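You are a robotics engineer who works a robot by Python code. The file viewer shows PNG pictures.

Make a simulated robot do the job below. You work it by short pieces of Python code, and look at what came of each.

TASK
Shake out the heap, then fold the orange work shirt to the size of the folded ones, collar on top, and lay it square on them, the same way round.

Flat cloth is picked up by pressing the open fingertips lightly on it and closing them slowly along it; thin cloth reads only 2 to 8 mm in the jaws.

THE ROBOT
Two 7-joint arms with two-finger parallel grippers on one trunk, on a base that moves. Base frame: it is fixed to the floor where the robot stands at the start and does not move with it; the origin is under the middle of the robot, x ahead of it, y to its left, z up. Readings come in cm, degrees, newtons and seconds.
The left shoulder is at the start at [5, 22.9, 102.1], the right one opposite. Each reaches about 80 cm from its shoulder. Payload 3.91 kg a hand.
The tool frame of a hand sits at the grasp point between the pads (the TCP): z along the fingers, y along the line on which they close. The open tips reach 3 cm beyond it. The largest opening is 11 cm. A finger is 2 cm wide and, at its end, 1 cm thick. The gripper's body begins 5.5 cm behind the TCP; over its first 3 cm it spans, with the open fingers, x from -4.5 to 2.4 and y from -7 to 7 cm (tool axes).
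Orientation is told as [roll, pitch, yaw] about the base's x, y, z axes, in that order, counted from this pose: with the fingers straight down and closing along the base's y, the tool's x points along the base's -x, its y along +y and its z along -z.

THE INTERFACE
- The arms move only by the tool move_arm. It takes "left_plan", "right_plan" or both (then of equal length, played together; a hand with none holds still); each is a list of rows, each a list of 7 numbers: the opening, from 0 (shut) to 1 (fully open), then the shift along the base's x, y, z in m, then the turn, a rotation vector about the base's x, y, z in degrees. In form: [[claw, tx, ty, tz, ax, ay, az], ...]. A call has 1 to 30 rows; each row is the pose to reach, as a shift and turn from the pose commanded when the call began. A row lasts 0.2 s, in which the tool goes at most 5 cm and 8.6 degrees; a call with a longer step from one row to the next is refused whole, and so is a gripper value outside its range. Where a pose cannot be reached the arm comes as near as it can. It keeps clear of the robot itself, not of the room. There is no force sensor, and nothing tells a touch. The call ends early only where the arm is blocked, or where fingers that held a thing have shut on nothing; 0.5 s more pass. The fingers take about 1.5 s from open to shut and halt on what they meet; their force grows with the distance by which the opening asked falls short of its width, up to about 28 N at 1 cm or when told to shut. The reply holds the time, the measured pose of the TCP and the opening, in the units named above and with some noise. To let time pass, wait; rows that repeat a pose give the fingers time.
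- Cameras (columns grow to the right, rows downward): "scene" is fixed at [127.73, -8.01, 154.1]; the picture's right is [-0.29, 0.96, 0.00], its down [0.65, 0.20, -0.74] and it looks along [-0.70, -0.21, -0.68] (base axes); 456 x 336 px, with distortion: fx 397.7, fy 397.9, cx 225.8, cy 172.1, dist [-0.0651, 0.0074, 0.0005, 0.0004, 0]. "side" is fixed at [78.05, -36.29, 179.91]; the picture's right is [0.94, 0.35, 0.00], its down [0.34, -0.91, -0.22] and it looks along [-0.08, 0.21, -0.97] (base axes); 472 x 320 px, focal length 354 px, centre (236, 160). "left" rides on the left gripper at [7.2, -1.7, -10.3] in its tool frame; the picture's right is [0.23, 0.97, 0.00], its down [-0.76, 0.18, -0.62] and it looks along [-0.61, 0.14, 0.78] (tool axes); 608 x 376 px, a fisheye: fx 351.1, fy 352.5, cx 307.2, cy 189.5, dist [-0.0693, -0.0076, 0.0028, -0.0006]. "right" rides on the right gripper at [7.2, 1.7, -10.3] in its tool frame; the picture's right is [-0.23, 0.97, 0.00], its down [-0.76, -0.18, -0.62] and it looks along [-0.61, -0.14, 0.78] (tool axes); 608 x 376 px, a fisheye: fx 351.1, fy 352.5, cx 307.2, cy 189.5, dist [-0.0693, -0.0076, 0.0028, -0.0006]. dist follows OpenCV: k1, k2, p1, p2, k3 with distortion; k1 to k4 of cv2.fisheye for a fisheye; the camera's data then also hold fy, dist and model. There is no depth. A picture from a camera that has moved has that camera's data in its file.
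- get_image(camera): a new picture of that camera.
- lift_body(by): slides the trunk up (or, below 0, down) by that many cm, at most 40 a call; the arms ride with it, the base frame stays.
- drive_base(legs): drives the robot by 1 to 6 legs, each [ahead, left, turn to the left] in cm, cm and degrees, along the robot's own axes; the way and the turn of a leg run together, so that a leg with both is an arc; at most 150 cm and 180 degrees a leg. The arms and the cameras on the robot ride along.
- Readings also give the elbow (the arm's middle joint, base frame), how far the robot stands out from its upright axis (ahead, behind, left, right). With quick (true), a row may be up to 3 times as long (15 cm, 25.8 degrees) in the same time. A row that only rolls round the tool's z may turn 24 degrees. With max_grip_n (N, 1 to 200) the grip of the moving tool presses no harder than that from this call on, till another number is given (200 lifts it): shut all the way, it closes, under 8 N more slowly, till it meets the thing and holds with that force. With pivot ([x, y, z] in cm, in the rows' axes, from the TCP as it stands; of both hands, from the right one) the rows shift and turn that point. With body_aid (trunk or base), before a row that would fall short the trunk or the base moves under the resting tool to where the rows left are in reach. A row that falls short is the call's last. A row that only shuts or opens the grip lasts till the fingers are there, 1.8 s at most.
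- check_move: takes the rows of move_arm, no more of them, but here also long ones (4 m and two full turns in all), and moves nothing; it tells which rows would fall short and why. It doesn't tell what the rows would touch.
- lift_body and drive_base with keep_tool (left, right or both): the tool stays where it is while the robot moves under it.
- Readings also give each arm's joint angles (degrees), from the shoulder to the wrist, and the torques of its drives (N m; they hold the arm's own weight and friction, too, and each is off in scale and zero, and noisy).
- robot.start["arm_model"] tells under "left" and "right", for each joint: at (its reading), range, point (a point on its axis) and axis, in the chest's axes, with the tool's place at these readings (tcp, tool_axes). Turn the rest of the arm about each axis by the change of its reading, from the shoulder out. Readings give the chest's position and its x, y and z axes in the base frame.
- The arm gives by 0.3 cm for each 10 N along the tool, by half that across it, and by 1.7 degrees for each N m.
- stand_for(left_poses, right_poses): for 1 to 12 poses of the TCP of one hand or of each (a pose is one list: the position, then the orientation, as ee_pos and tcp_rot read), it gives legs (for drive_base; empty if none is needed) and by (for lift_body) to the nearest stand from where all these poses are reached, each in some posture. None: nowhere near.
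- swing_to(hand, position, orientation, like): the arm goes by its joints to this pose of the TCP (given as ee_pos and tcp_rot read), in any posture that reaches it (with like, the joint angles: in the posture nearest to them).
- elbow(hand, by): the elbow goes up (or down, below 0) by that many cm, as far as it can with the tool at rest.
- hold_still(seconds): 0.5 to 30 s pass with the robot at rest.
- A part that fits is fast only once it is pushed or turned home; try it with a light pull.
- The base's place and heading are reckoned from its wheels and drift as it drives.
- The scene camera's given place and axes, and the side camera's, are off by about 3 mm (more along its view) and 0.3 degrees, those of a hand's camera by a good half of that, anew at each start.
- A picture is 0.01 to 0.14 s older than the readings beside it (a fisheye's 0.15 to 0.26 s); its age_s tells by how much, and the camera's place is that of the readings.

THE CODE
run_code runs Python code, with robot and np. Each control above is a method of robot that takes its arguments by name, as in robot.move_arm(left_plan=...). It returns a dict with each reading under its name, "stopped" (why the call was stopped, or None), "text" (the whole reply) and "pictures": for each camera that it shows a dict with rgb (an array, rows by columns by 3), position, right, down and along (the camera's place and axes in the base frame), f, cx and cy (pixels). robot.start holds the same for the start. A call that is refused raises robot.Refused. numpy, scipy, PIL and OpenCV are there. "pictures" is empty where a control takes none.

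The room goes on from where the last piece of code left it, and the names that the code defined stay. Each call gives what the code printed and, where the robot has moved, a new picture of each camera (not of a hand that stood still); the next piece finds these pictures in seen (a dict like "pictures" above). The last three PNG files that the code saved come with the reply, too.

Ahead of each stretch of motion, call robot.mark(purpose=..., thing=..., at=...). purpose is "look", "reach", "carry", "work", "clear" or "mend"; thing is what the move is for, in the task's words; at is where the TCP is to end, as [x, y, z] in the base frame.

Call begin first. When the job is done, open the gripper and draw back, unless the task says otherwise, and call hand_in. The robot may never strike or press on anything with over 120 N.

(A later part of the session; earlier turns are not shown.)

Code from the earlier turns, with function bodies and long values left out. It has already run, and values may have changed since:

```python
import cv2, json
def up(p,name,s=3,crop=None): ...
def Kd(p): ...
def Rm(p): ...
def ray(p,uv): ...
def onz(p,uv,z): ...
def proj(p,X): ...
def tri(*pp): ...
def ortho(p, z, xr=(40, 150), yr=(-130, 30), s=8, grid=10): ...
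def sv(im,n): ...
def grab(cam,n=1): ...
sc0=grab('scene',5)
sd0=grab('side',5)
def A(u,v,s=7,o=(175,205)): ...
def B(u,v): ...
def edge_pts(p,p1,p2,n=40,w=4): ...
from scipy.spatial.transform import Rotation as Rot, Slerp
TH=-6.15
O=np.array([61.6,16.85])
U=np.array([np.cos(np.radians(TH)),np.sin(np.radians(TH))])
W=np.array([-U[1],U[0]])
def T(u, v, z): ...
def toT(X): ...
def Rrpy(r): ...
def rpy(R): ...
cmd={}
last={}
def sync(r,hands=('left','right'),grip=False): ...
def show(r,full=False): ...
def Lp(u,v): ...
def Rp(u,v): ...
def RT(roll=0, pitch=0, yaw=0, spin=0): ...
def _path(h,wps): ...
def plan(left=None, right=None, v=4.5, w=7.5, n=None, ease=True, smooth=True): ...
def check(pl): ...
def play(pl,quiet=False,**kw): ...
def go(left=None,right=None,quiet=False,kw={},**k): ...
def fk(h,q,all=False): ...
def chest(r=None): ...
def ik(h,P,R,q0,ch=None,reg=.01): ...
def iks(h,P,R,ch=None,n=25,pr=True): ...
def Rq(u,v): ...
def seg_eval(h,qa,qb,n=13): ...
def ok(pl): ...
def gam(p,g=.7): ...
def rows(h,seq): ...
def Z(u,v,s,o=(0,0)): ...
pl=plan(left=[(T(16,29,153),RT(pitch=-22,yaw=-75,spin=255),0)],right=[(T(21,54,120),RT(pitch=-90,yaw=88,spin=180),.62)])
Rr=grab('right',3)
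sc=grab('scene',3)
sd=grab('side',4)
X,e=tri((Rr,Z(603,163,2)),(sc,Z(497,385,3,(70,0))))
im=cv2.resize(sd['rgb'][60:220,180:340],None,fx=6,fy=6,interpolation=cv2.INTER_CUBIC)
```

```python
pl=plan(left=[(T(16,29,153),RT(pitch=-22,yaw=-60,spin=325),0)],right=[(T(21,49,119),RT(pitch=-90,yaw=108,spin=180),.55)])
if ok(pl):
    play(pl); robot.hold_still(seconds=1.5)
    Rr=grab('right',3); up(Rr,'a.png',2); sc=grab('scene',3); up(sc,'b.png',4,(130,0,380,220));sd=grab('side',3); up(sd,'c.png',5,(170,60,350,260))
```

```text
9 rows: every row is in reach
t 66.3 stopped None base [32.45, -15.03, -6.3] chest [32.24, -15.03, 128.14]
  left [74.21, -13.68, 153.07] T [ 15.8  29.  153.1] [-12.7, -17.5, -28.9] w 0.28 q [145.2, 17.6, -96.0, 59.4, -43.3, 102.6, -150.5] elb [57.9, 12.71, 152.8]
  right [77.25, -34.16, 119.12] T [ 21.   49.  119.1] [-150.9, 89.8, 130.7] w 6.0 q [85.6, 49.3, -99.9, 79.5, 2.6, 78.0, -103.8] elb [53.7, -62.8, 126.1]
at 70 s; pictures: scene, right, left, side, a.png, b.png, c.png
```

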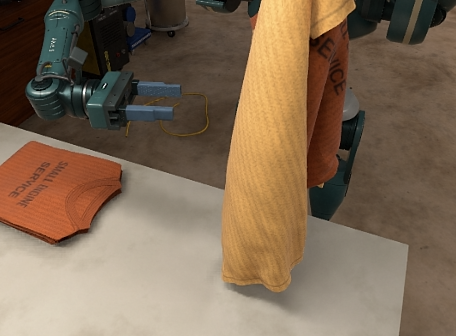

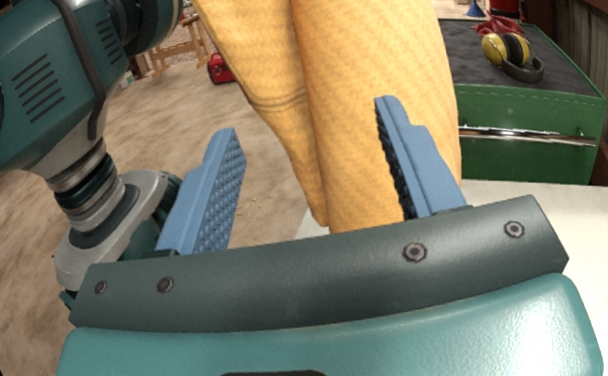

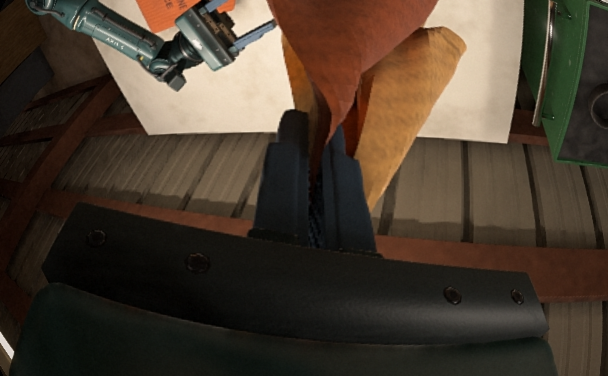

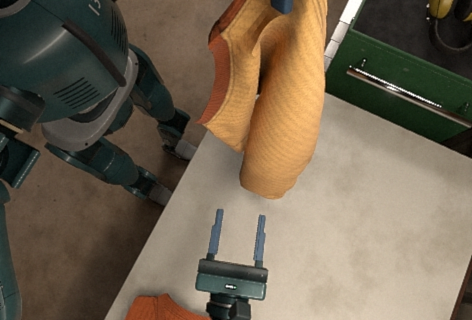

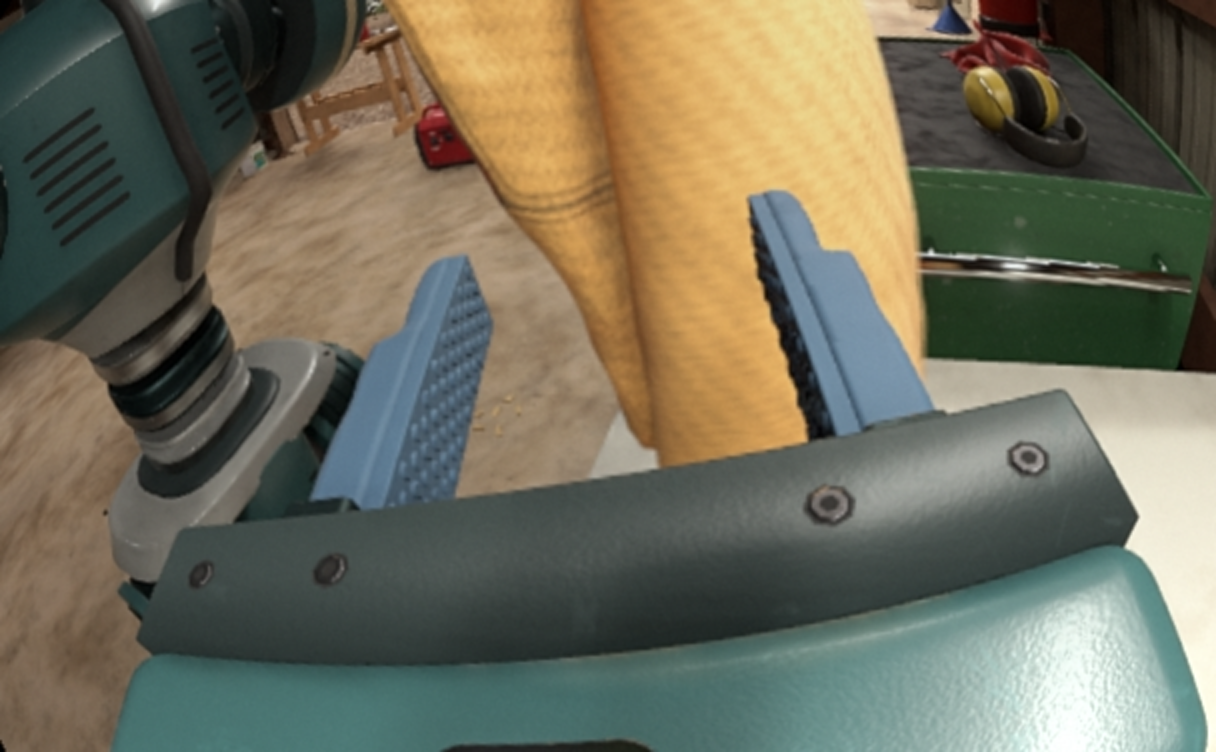

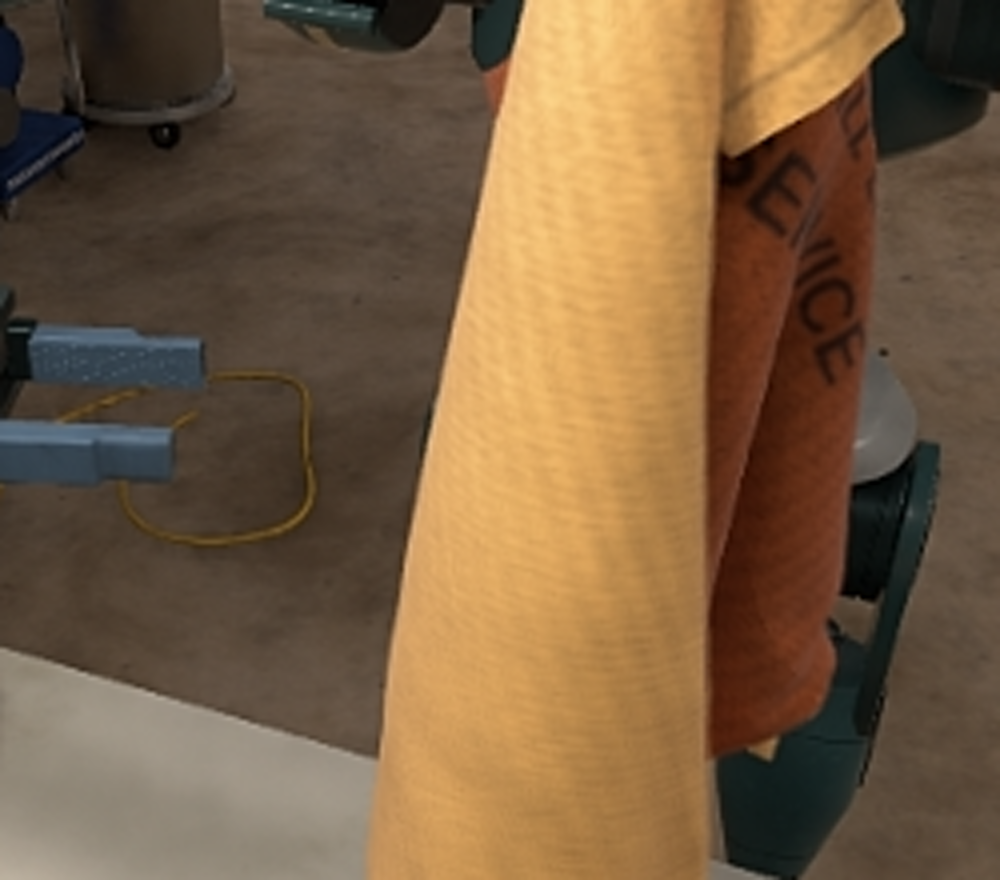

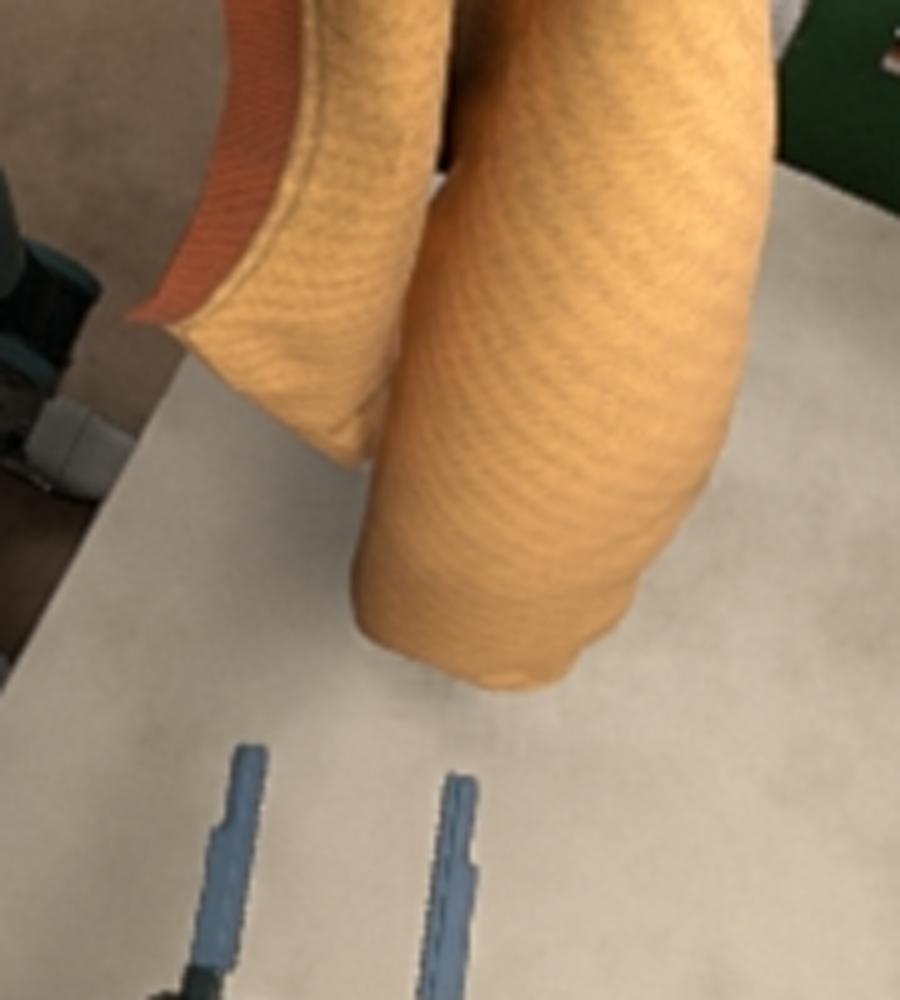

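```python
ims=[]
for i in range(6):
    r=robot.hold_still(seconds=.5); sd=grab('side'); ims.append(cv2.resize(sd['rgb'][40:220,170:350],None,fx=2,fy=2,interpolation=cv2.INTER_CUBIC))
sv(np.vstack([np.hstack(ims[:3]),np.hstack(ims[3:])]),'a.png');Rr=grab('right',2); up(Rr,'b.png',4,(170,0,400,230));sd=grab('side',3); up(sd,'c.png',6,(180,70,300,190))
```

```text
at 74 s; pictures: scene, side, a.png, b.png, c.png
```

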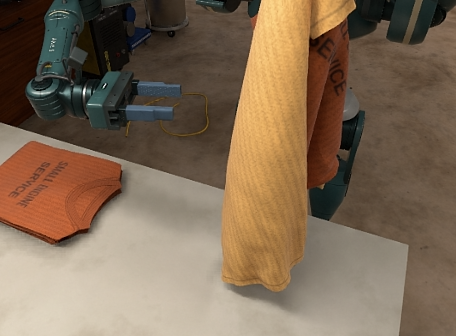

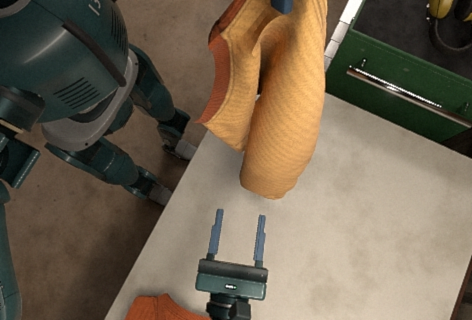

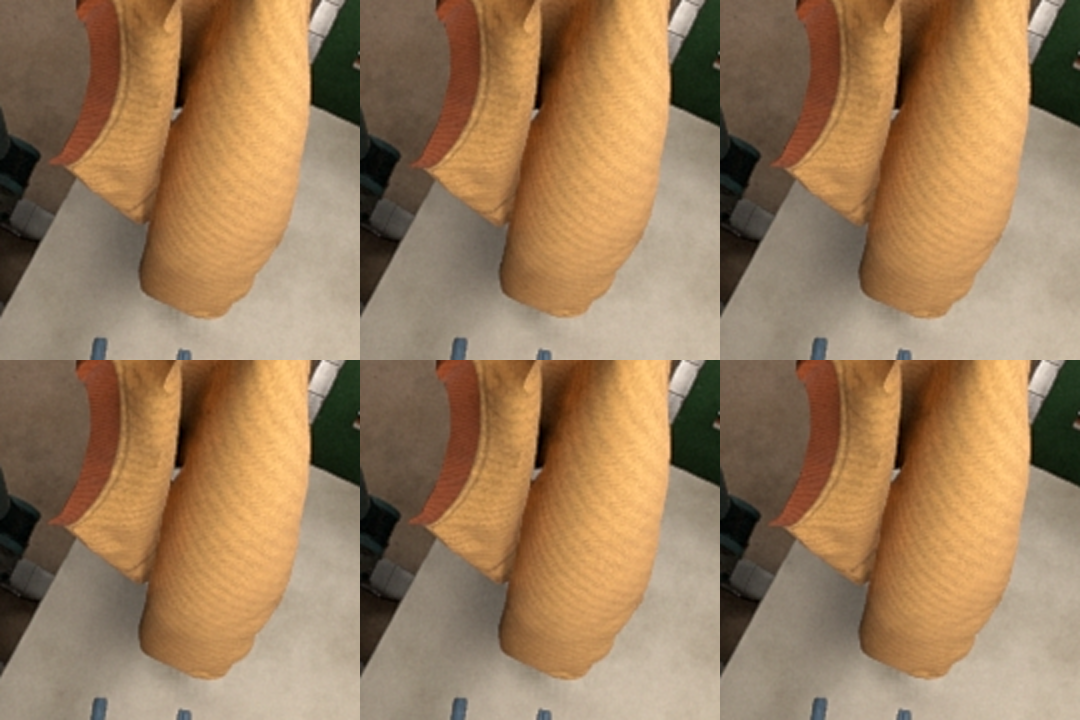

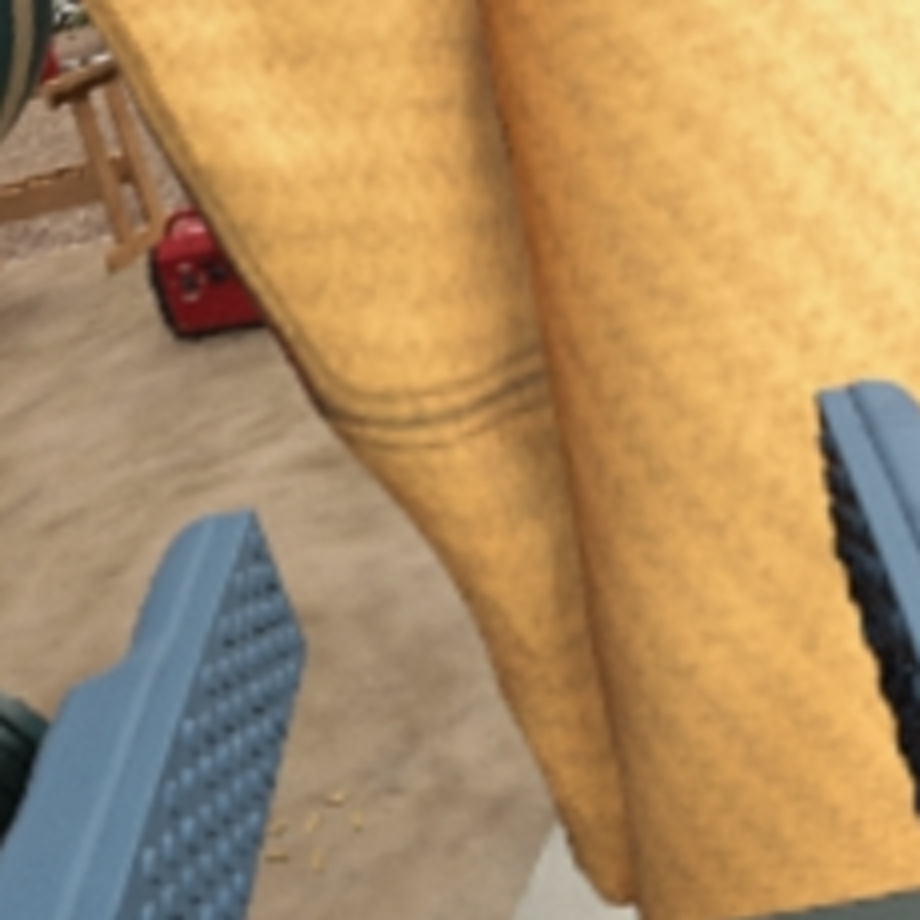

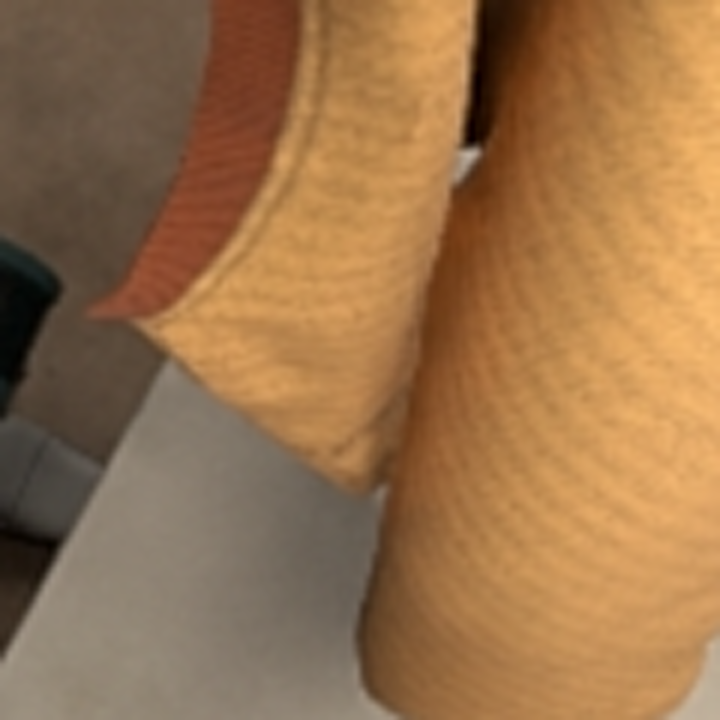

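```python
X,e=tri((Rr,Z(318,408,4,(170,0))),(sd,Z(308,457,6,(180,70))));print('junction',X,toT(X).round(1),e)
for uv in((318,408),(380,422),(440,418),(545,372)):
    v=ray(Rr,Z(*uv,4,(170,0)))[0]
    print(uv,[ (toT(Rr['position']+v*d).round(1).tolist(),((proj(sd,Rr['position']+v*d)[0]-(180,70)+.5)*6).round().tolist()) for d in (26,28,30,32)])
```

```text
junction [ 70.35 -21.07 116.98] [ 12.8  36.8 117. ] [0.97, 0.97]
(318, 408) [([12.4, 38.1, 117.3], [248.0, 491.0]), ([11.4, 36.5, 116.6], [243.0, 438.0]), ([10.4, 34.9, 115.9], [237.0, 387.0]), ([9.4, 33.4, 115.2], [232.0, 338.0])]
(380, 422) [([13.4, 37.7, 116.7], [282.0, 500.0]), ([12.5, 36.1, 116.0], [279.0, 448.0]), ([11.5, 34.5, 115.2], [275.0, 398.0]), ([10.6, 32.9, 114.5], [272.0, 350.0])]
(440, 418) [([14.4, 37.3, 116.5], [317.0, 503.0]), ([13.5, 35.6, 115.7], [316.0, 452.0]), ([12.6, 34.0, 114.9], [314.0, 402.0]), ([11.8, 32.4, 114.2], [313.0, 354.0])]
(545, 372) [([16.2, 36.3, 116.7], [385.0, 498.0]), ([15.5, 34.6, 116.0], [388.0, 446.0]), ([14.7, 32.9, 115.2], [390.0, 396.0]), ([14.0, 31.1, 114.5], [393.0, 348.0])]
at 74 s; pictures: none, as the robot has not moved
```

```python
def dirT(yaw): return np.r_[np.cos(np.radians(yaw+TH)),np.sin(np.radians(yaw+TH)),0]
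J=T(11.5,36,117);Rg=RT(pitch=-90,yaw=48,spin=180)
pl=plan(right=[(T(13,46.5,118),RT(pitch=-90,yaw=80,spin=180),.55),(J-dirT(48)*6.5,Rg,.55)])
robot.mark(purpose='reach',thing='left shoulder of the orange work shirt',at=J.tolist())
R5=Rr
if ok(pl):
    play(pl); Rr=grab('right',3); up(Rr,'a.png',2); sd=grab('side',3); up(sd,'c.png',6,(150,70,300,220))
```

```text
9 rows: right hand would fall short: row 8, 9 (row 8: joint 4, 7 at its end (1 is at the shoulder); short by 2.0 cm and 8.0 degrees; the last pose is in reach with the trunk moved by -30.0 cm; with body_aid the robot looks for a place from which the rows are in reach)
at 74 s; pictures: scene, side
```

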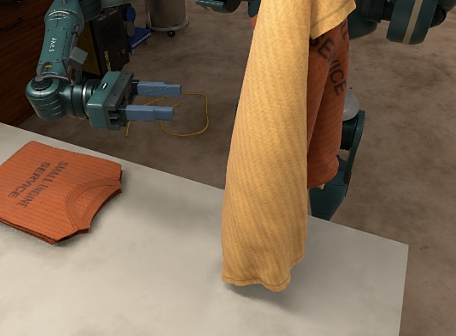

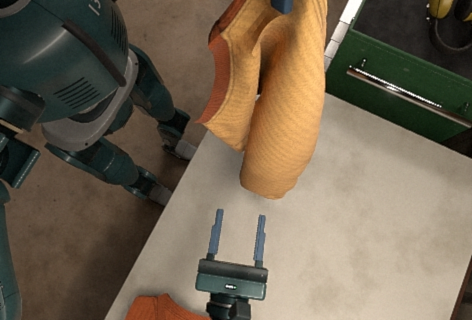

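```python
J=T(15.5,36,117);Rg=RT(pitch=-90,yaw=56,spin=180)
pl=plan(right=[(T(16.5,46,118),RT(pitch=-90,yaw=82,spin=180),.55),(J-dirT(56)*6.5,Rg,.55)],left=[(T(18,29,153),None,0),(T(20,29,153),None,0)])
if ok(pl):
    play(pl);robot.hold_still(seconds=1); Rr=grab('right',3); up(Rr,'a.png',2); sd=grab('side',3); up(sd,'c.png',6,(170,70,320,220))
```

```text
8 rows: every row is in reach
t 76.4 stopped None base [32.45, -15.03, -6.3] chest [32.26, -15.03, 128.12]
  left [78.23, -14.12, 153.07] T [ 19.9  29.  153.1] [-12.7, -17.6, -28.8] w 0.28 q [141.8, 12.2, -96.7, 47.3, -46.3, 105.0, -157.2] elb [59.4, 9.59, 152.11]
  right [68.94, -25.6, 117.07] T [ 11.8  41.4 117.1] [-88.0, 89.8, 142.0] w 6.0 q [20.7, 56.8, -42.7, 139.8, 24.2, -14.7, -148.3] elb [39.62, -64.19, 111.7]
at 78 s; pictures: scene, right, left, side, a.png, c.png
```

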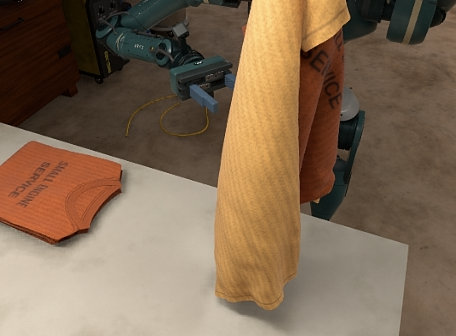

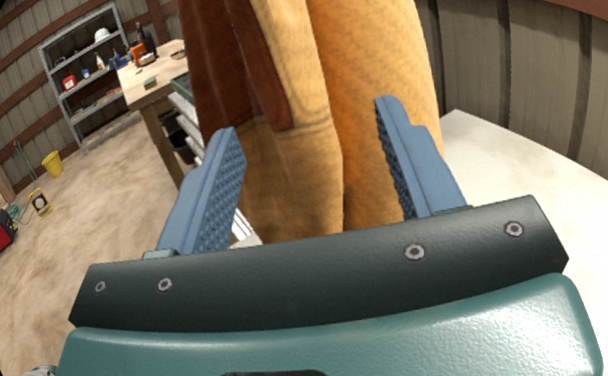

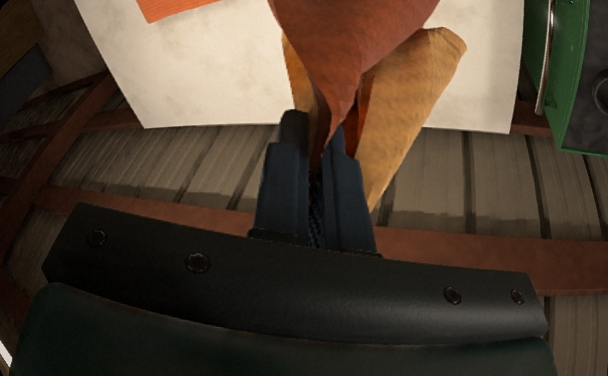

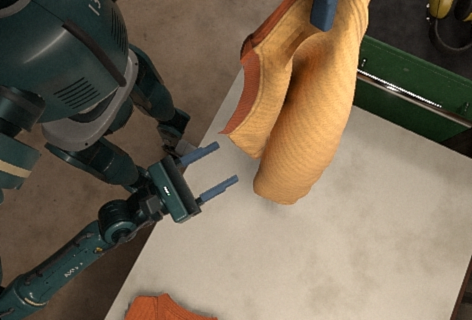

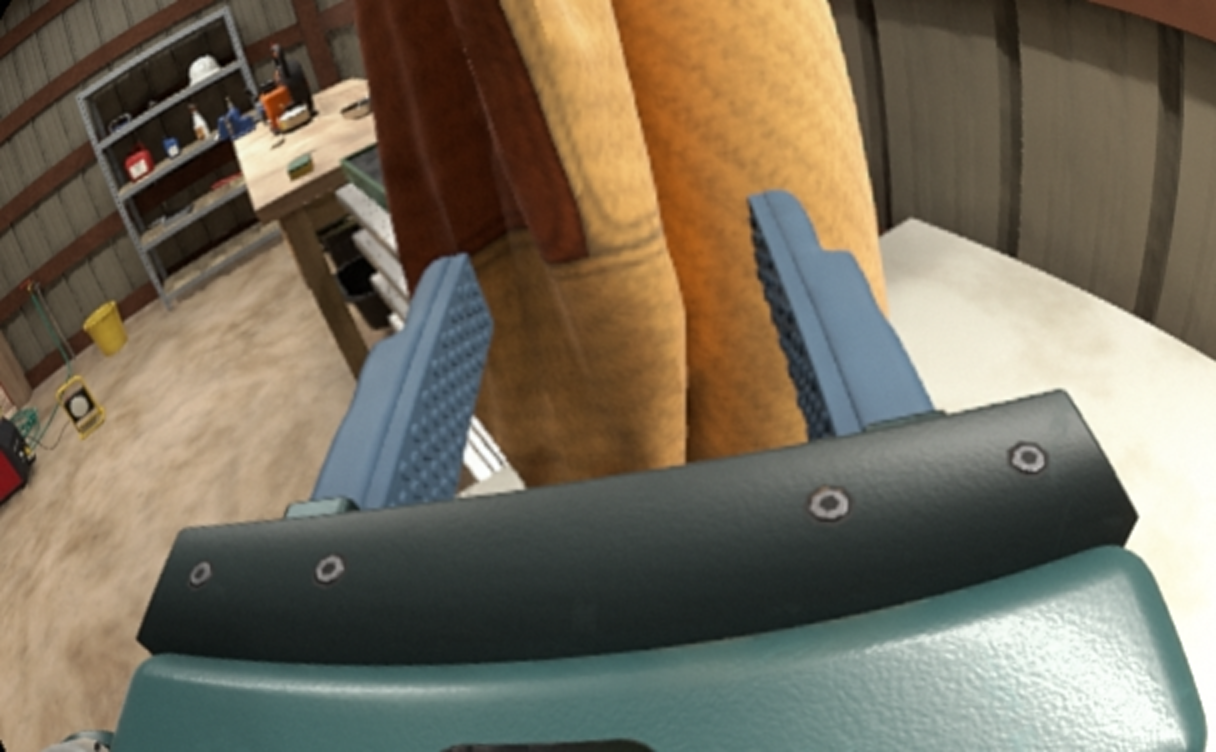

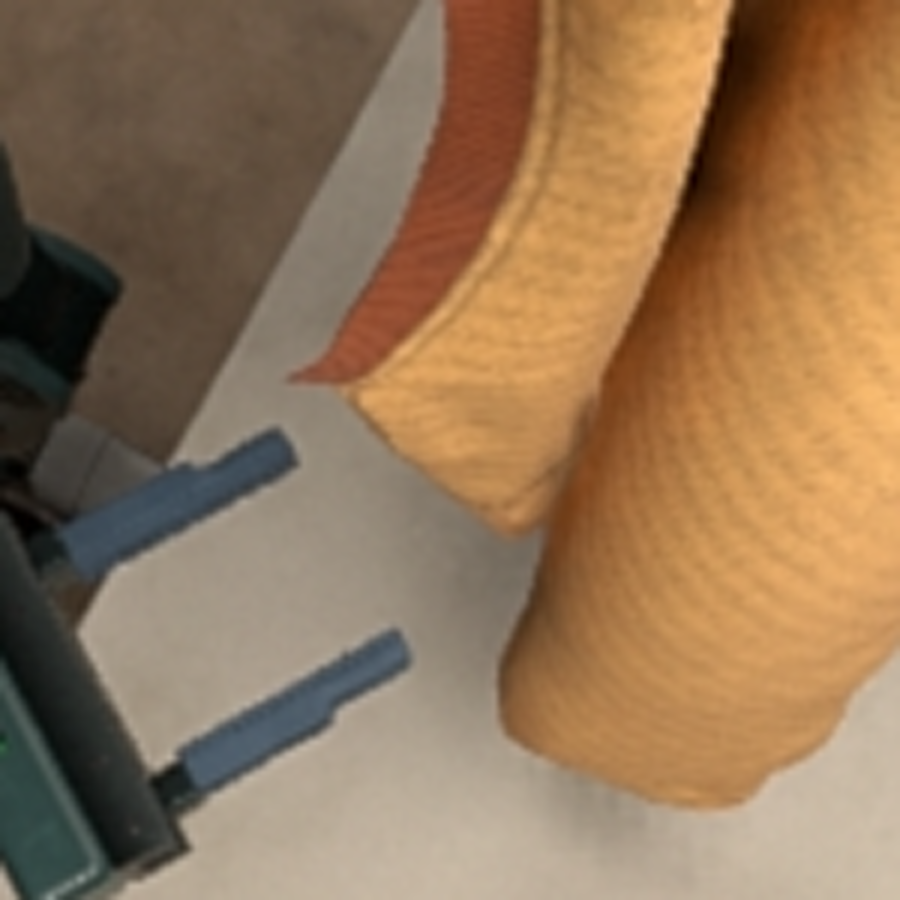

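```python
R5s=dict(R5);R5s['position']=R5['position']+np.r_[4*U,0]
X,e=tri((Rr,Z(586,257,2)),(R5s,Z(318,408,4,(170,0))));print(toT(X).round(1),e)
X2,e=tri((Rr,Z(586,257,2)),(sd,Z(468,497,6,(170,70))));print(toT(X2).round(1),e)
Xg=(X+X2)/2+dirT(56)*.3+[0,0,.6]
print(toT(Xg))
pl=plan(right=[(Xg,Rg,.4)],v=3)
if ok(pl):
    play(pl); up(grab('right'),'a.png',2);up(grab('side'),'b.png',6,(190,70,320,220))
```

```text
[ 14.5  35.3 115.8] [0.19, 0.19]
[ 15.8  35.  115. ] [1.03, 1.03]
[ 15.34714613  34.86719214 116.005     ]
4 rows: every row is in reach
t 78.9 stopped None base [32.45, -15.03, -6.3] chest [32.25, -15.03, 128.12]
  left [78.21, -14.14, 153.08] T [ 19.8  29.  153.1] [-12.7, -17.6, -28.8] w 0.28 q [141.8, 12.1, -96.7, 47.2, -46.2, 105.1, -157.2] elb [59.4, 9.59, 152.11]
  right [73.15, -19.44, 116.14] T [ 15.4  34.8 116.1] [-138.4, 89.9, 91.2] w 4.2 q [29.2, 39.7, -51.0, 130.6, 19.6, -22.9, -150.7] elb [45.79, -58.3, 107.01]
at 80 s; pictures: scene, right, side, a.png, b.png
```

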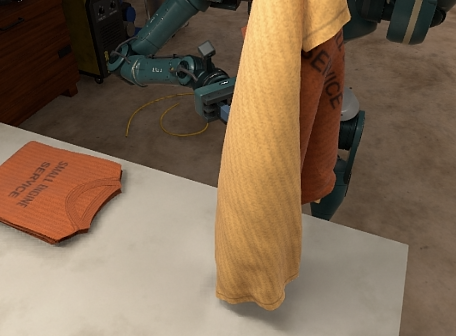

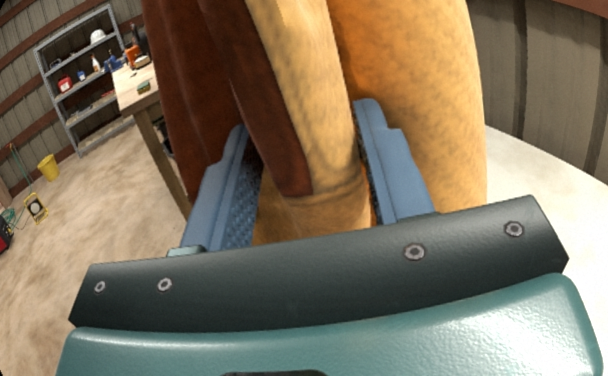

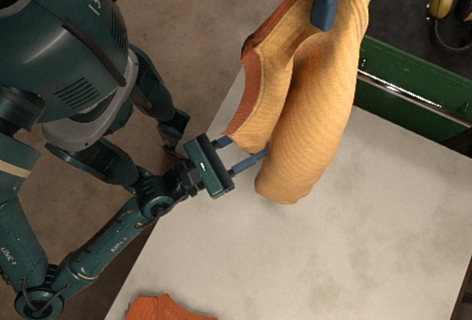

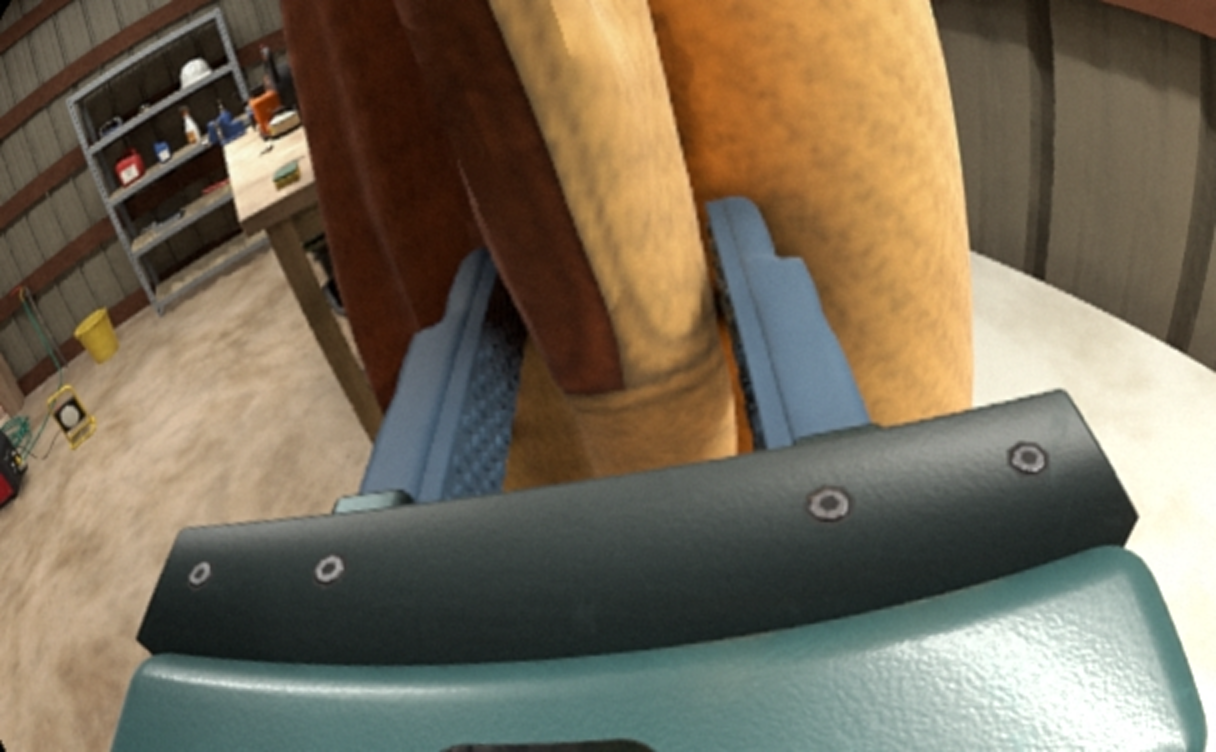

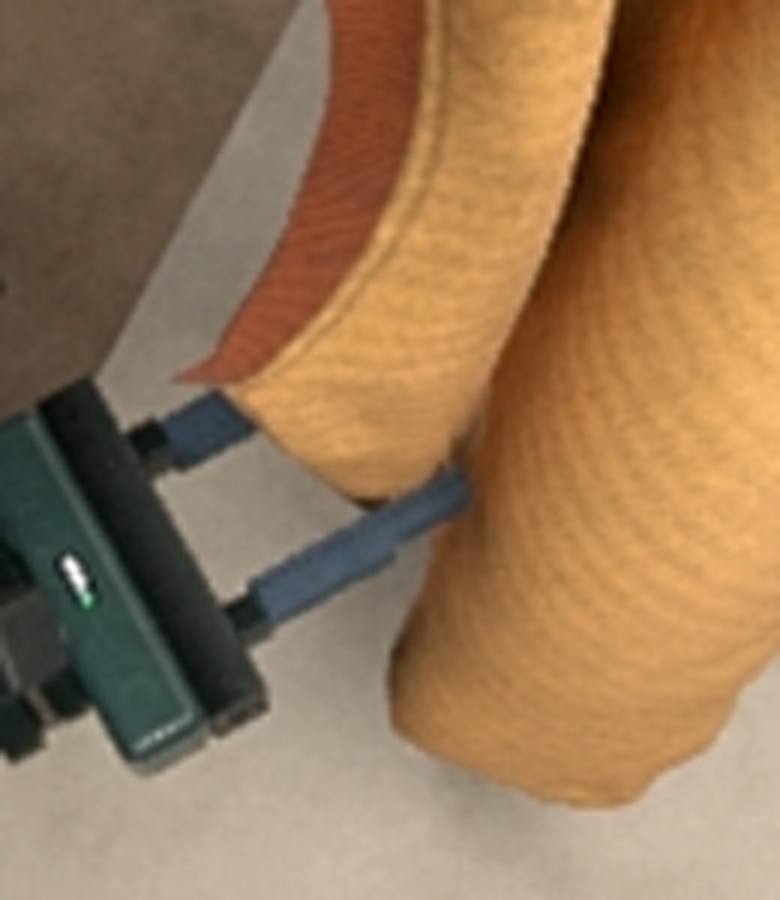

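```python
r=go(right=[(None,None,0)],n=1,quiet=True);print(r['right_gripper_width'])
RL=RT(pitch=-15,yaw=-90,spin=180);RR=RT(pitch=-15,yaw=90,spin=180)
pl=plan(right=[(T(16,47,130),RT(pitch=-55,yaw=75,spin=180),0),(T(17,53.5,150),RR,0)],left=[(T(19,21,152),RT(pitch=-18,yaw=-75,spin=250),0),(T(17,16.5,150),RL,0)])
robot.mark(purpose='work',thing='shake out the orange work shirt',at=T(17,53.5,150).tolist())
if r['right_gripper_width']>.05 and ok(pl):
    play(pl)
```

```text
0.33
17 rows: every row is in reach
t 91.4 stopped None base [32.45, -15.03, -6.3] chest [32.23, -15.04, 128.18]
  left [76.48, -1.41, 150.14] T [ 16.8  16.6 150.1] [-0.1, 15.2, 83.8] w 0.28 q [151.7, 26.1, -121.0, 59.3, -29.7, 110.3, -54.1] elb [55.51, 17.59, 152.8]
  right [72.71, -38.23, 150.1] T [ 16.9  53.6 150.1] [0.1, 15.3, -96.2] w 0.33 q [150.9, 25.9, -120.4, 58.3, -30.3, 110.6, -54.8] elb [48.1, -51.89, 152.71]
at 91 s; pictures: scene, right, left, side
```

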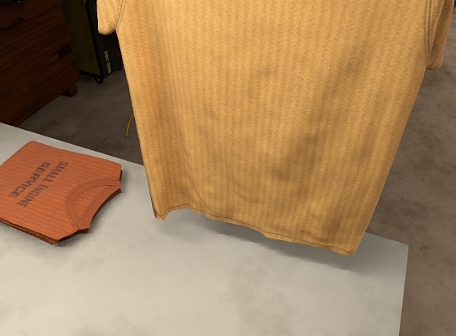

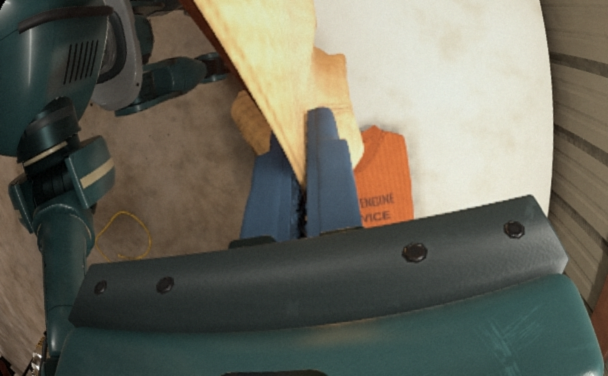

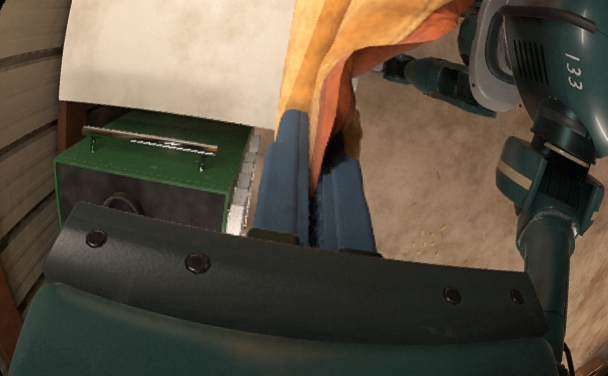

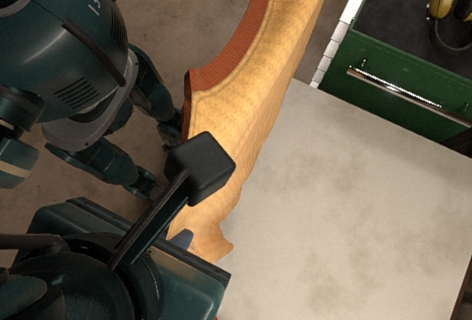

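```python
def shift_seq(ds):
    return {h:[(cmd[h][0]+np.r_[d[0]*U,d[1]],cmd[h][1],0) for d in ds] for h in('left','right')}
pl=shift_seq([(-2,3),(3,-3),(-3,3),(3,-3),(-3,3),(3,-3),(0,0),(0,0)])
if ok(pl):
    play(pl,quick=True); robot.hold_still(seconds=1.5)
    sc=grab('scene',4);up(sc,'a.png',3)
    def onu(p,uv,u):
        v=ray(p,uv);o=np.array(p['position']);t=(u-(o[:2]-O)@U)/(v[:,:2]@U);return o+v*t[:,None]
    xs=np.arange(72,-2,-1/12);zs=np.arange(142,76,-1/12);V,Zz=np.meshgrid(xs,zs)
    P=np.c_[(O+17*U)[None]-V.reshape(-1,1)*W,Zz.ravel()];uv=proj(sc,P).astype(np.float32)
    im=cv2.remap(sc['rgb'],uv[:,0].reshape(V.shape),uv[:,1].reshape(V.shape),cv2.INTER_CUBIC)
    for v in range(0,72,5): cv2.line(im,(int((72-v)*12),0),(int((72-v)*12),im.shape[0]),(0,120,255),1);cv2.putText(im,str(v),(int((72-v)*12)+2,12),0,.45,(255,255,255),1)
    for z in range(80,142,5): cv2.line(im,(0,int((142-z)*12)),(im.shape[1],int((142-z)*12)),(0,120,255),1);cv2.putText(im,str(z),(2,int((142-z)*12)-2),0,.45,(255,255,255),1)
    sv(im,'b.png')
```

```text
8 rows: every row is in reach
t 96.9 stopped None base [32.44, -15.03, -6.3] chest [32.2, -15.02, 128.14]
  left [76.49, -1.38, 150.11] T [ 16.8  16.5 150.1] [0.3, 15.1, 83.8] w 0.28 q [151.0, 26.1, -120.1, 58.8, -30.3, 110.9, -53.9] elb [55.8, 17.51, 152.7]
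  right [72.6, -38.14, 150.17] T [ 16.8  53.5 150.2] [0.2, 14.8, -96.2] w 0.33 q [151.8, 25.2, -122.3, 58.2, -29.3, 110.4, -55.5] elb [47.82, -51.61, 153.01]
at 99 s; pictures: scene, side, a.png, b.png
```

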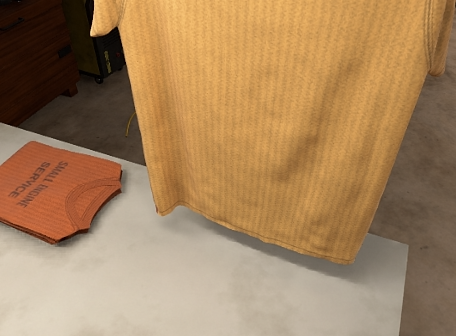

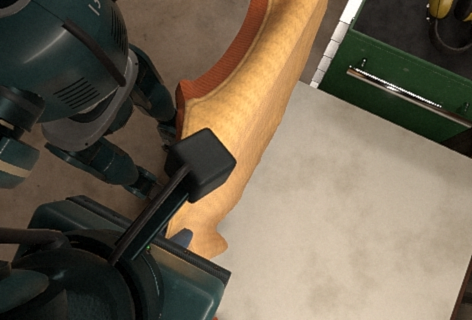

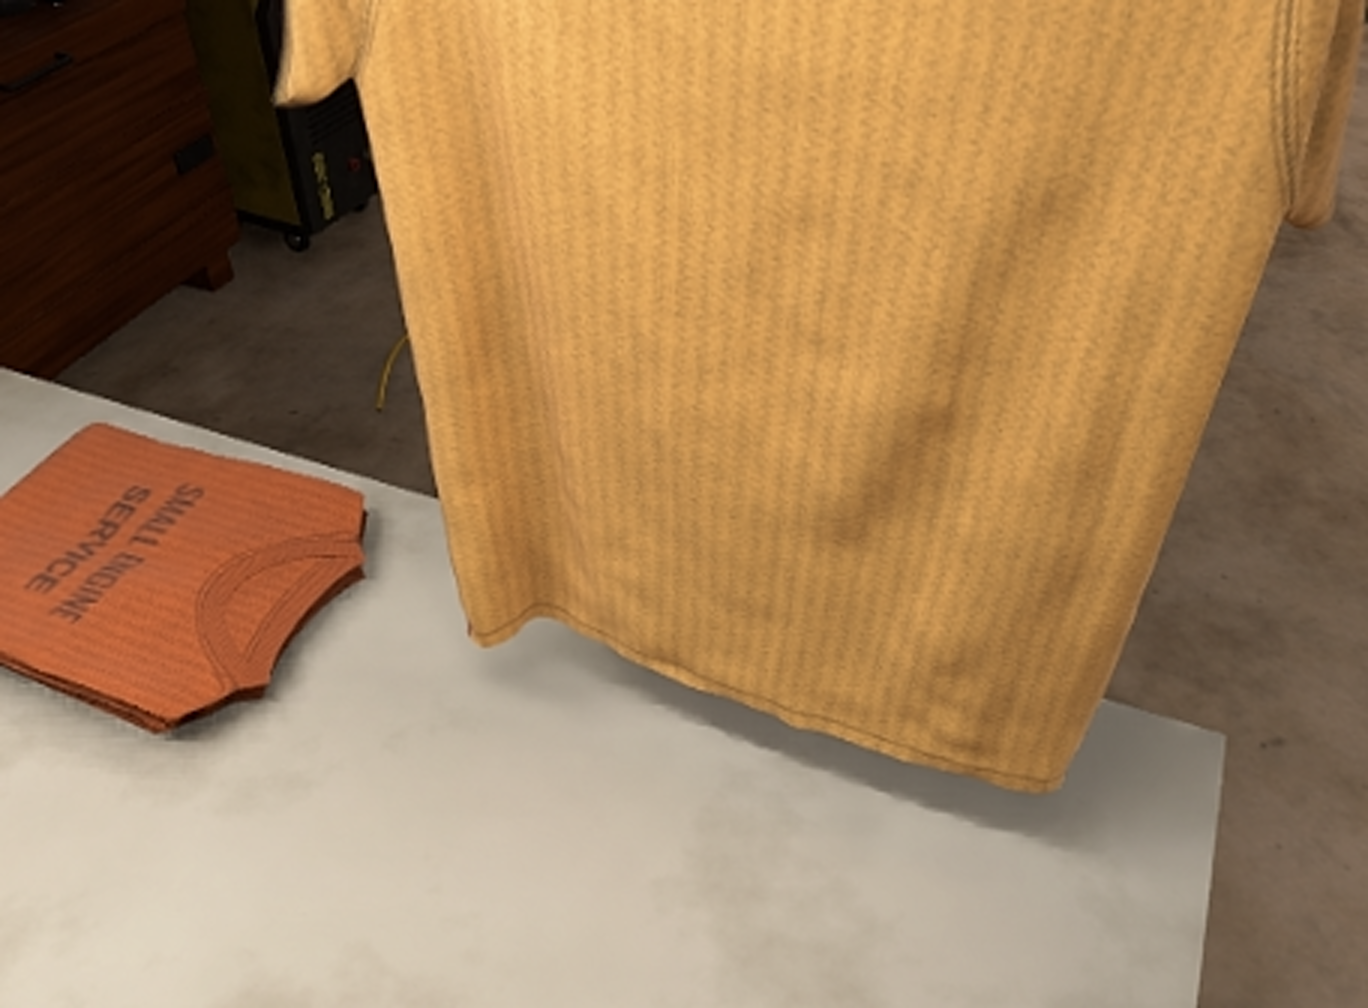

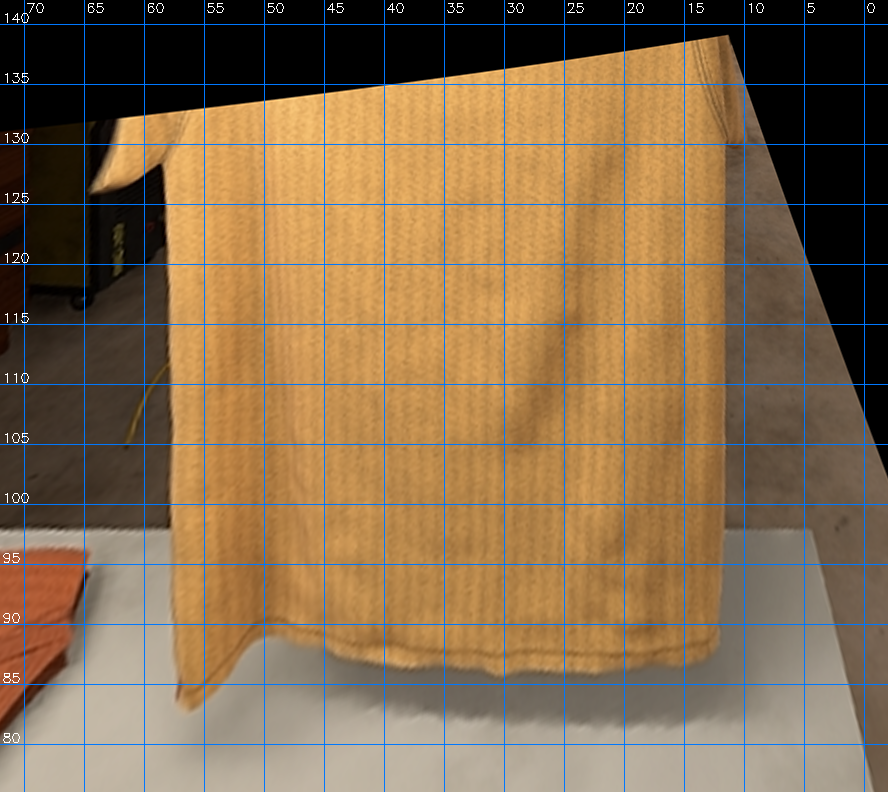

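```python
def chT(u,v,hd,z): return T(u,v,z),Rot.from_euler('z',hd+TH,degrees=True).as_matrix()
UC=26
def lay(v,z,roll,uc=UC,sep=37.2):
    return (T(uc-sep/2,v,z),RT(roll=roll,pitch=-18,spin=180),0),(T(uc+sep/2,v,z),RT(roll=roll,pitch=-15),0)
def reach(ch,poses,q=None):
    q=q or {h:np.array(last[h+'_joint angles']) for h in('left','right')}
    for pr in poses:
        s=''
        for h,p in zip(('left','right'),pr):
            if p is None: continue
            q[h],e,el=ik(h,p[0],p[1],q[h],ch,reg=.05);s+='%s %s e%.1f q%s el%s | '%(h[0],toT(p[0]).round(),e,q[h].round().astype(int).tolist(),toT(el).round())
        print(s)
    return q
q=reach(chT(-27,13,50,128),[lay(2,146,5),lay(3,141,10),lay(18,127,15),lay(33,112,20)])
q=reach(chT(-27,57,50,114),[lay(33,112,20),lay(48,98,25),lay(64,84.5,30)],q)
print('plate front',onz(sc0,(1045/3,335/3),76).round(1),onz(sc0,(1045/3,335/3),80).round(1))
print('plate',tri((sc0,(1045/3,335/3)),(sd0,(132/3,180/3))))
up(sd0,'a.png',5,(0,0,170,170));up(sc0,'b.png',5,(260,60,430,240))
```

```text
l [  7.   2. 146.] e0.0 q[165, -21, -116, 51, -14, 87, 15] el[-26.  -3. 155.] | r [ 45.   2. 146.] e0.7 q[132, 24, -140, 8, -58, 107, -154] el[ 17.  14. 146.] | 
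l [  7.   3. 141.] e0.0 q[169, -22, -116, 63, -15, 78, 19] el[-27.  -2. 155.] | r [ 45.   3. 141.] e0.0 q[143, 39, -140, 43, -59, 94, -140] el[ 18.  24. 147.] | 
l [  7.  18. 127.] e7.9 q[158, -22, -90, 88, -48, 65, 58] el[-24.  -5. 154.] | r [ 45.  18. 127.] e0.0 q[159, 83, -136, 81, -86, 93, -136] el[ 19.  41. 132.] | 
l [  7.  33. 112.] e23.4 q[169, -22, -86, 104, -46, 46, 72] el[-28.  -1. 156.] | r [ 45.  33. 112.] e0.0 q[149, 114, -118, 82, -102, 93, -161] el[ 13.  46. 118.] | 
l [  7.  33. 112.] e0.0 q[147, -10, -117, 91, -55, 61, 37] el[-25.  30. 139.] | r [ 45.  33. 112.] e0.0 q[114, 43, -106, 53, -78, 76, -124] el[ 23.  64. 123.] | 
l [ 7. 48. 98.] e3.3 q[93, -22, -90, 96, -114, 102, 68] el[-13.  26. 115.] | r [45. 48. 98.] e0.0 q[108, 76, -111, 84, -83, 58, -127] el[ 22.  80. 116.] | 
l [ 7. 64. 84.] e14.2 q[42, -22, -99, 95, -163, 108, 59] el[-19.  33.  93.] | r [45. 64. 84.] e0.0 q[102, 94, -126, 81, -62, 39, -163] el[ 17.  88. 113.] | 
plate front [[ 4.1 -0.3 76. ]] [[10.4 -0.7 80. ]]
plate (array([-5.79, -1.01, 68.93]), [1.49, 1.49])
at 99 s; pictures: a.png, b.png
```

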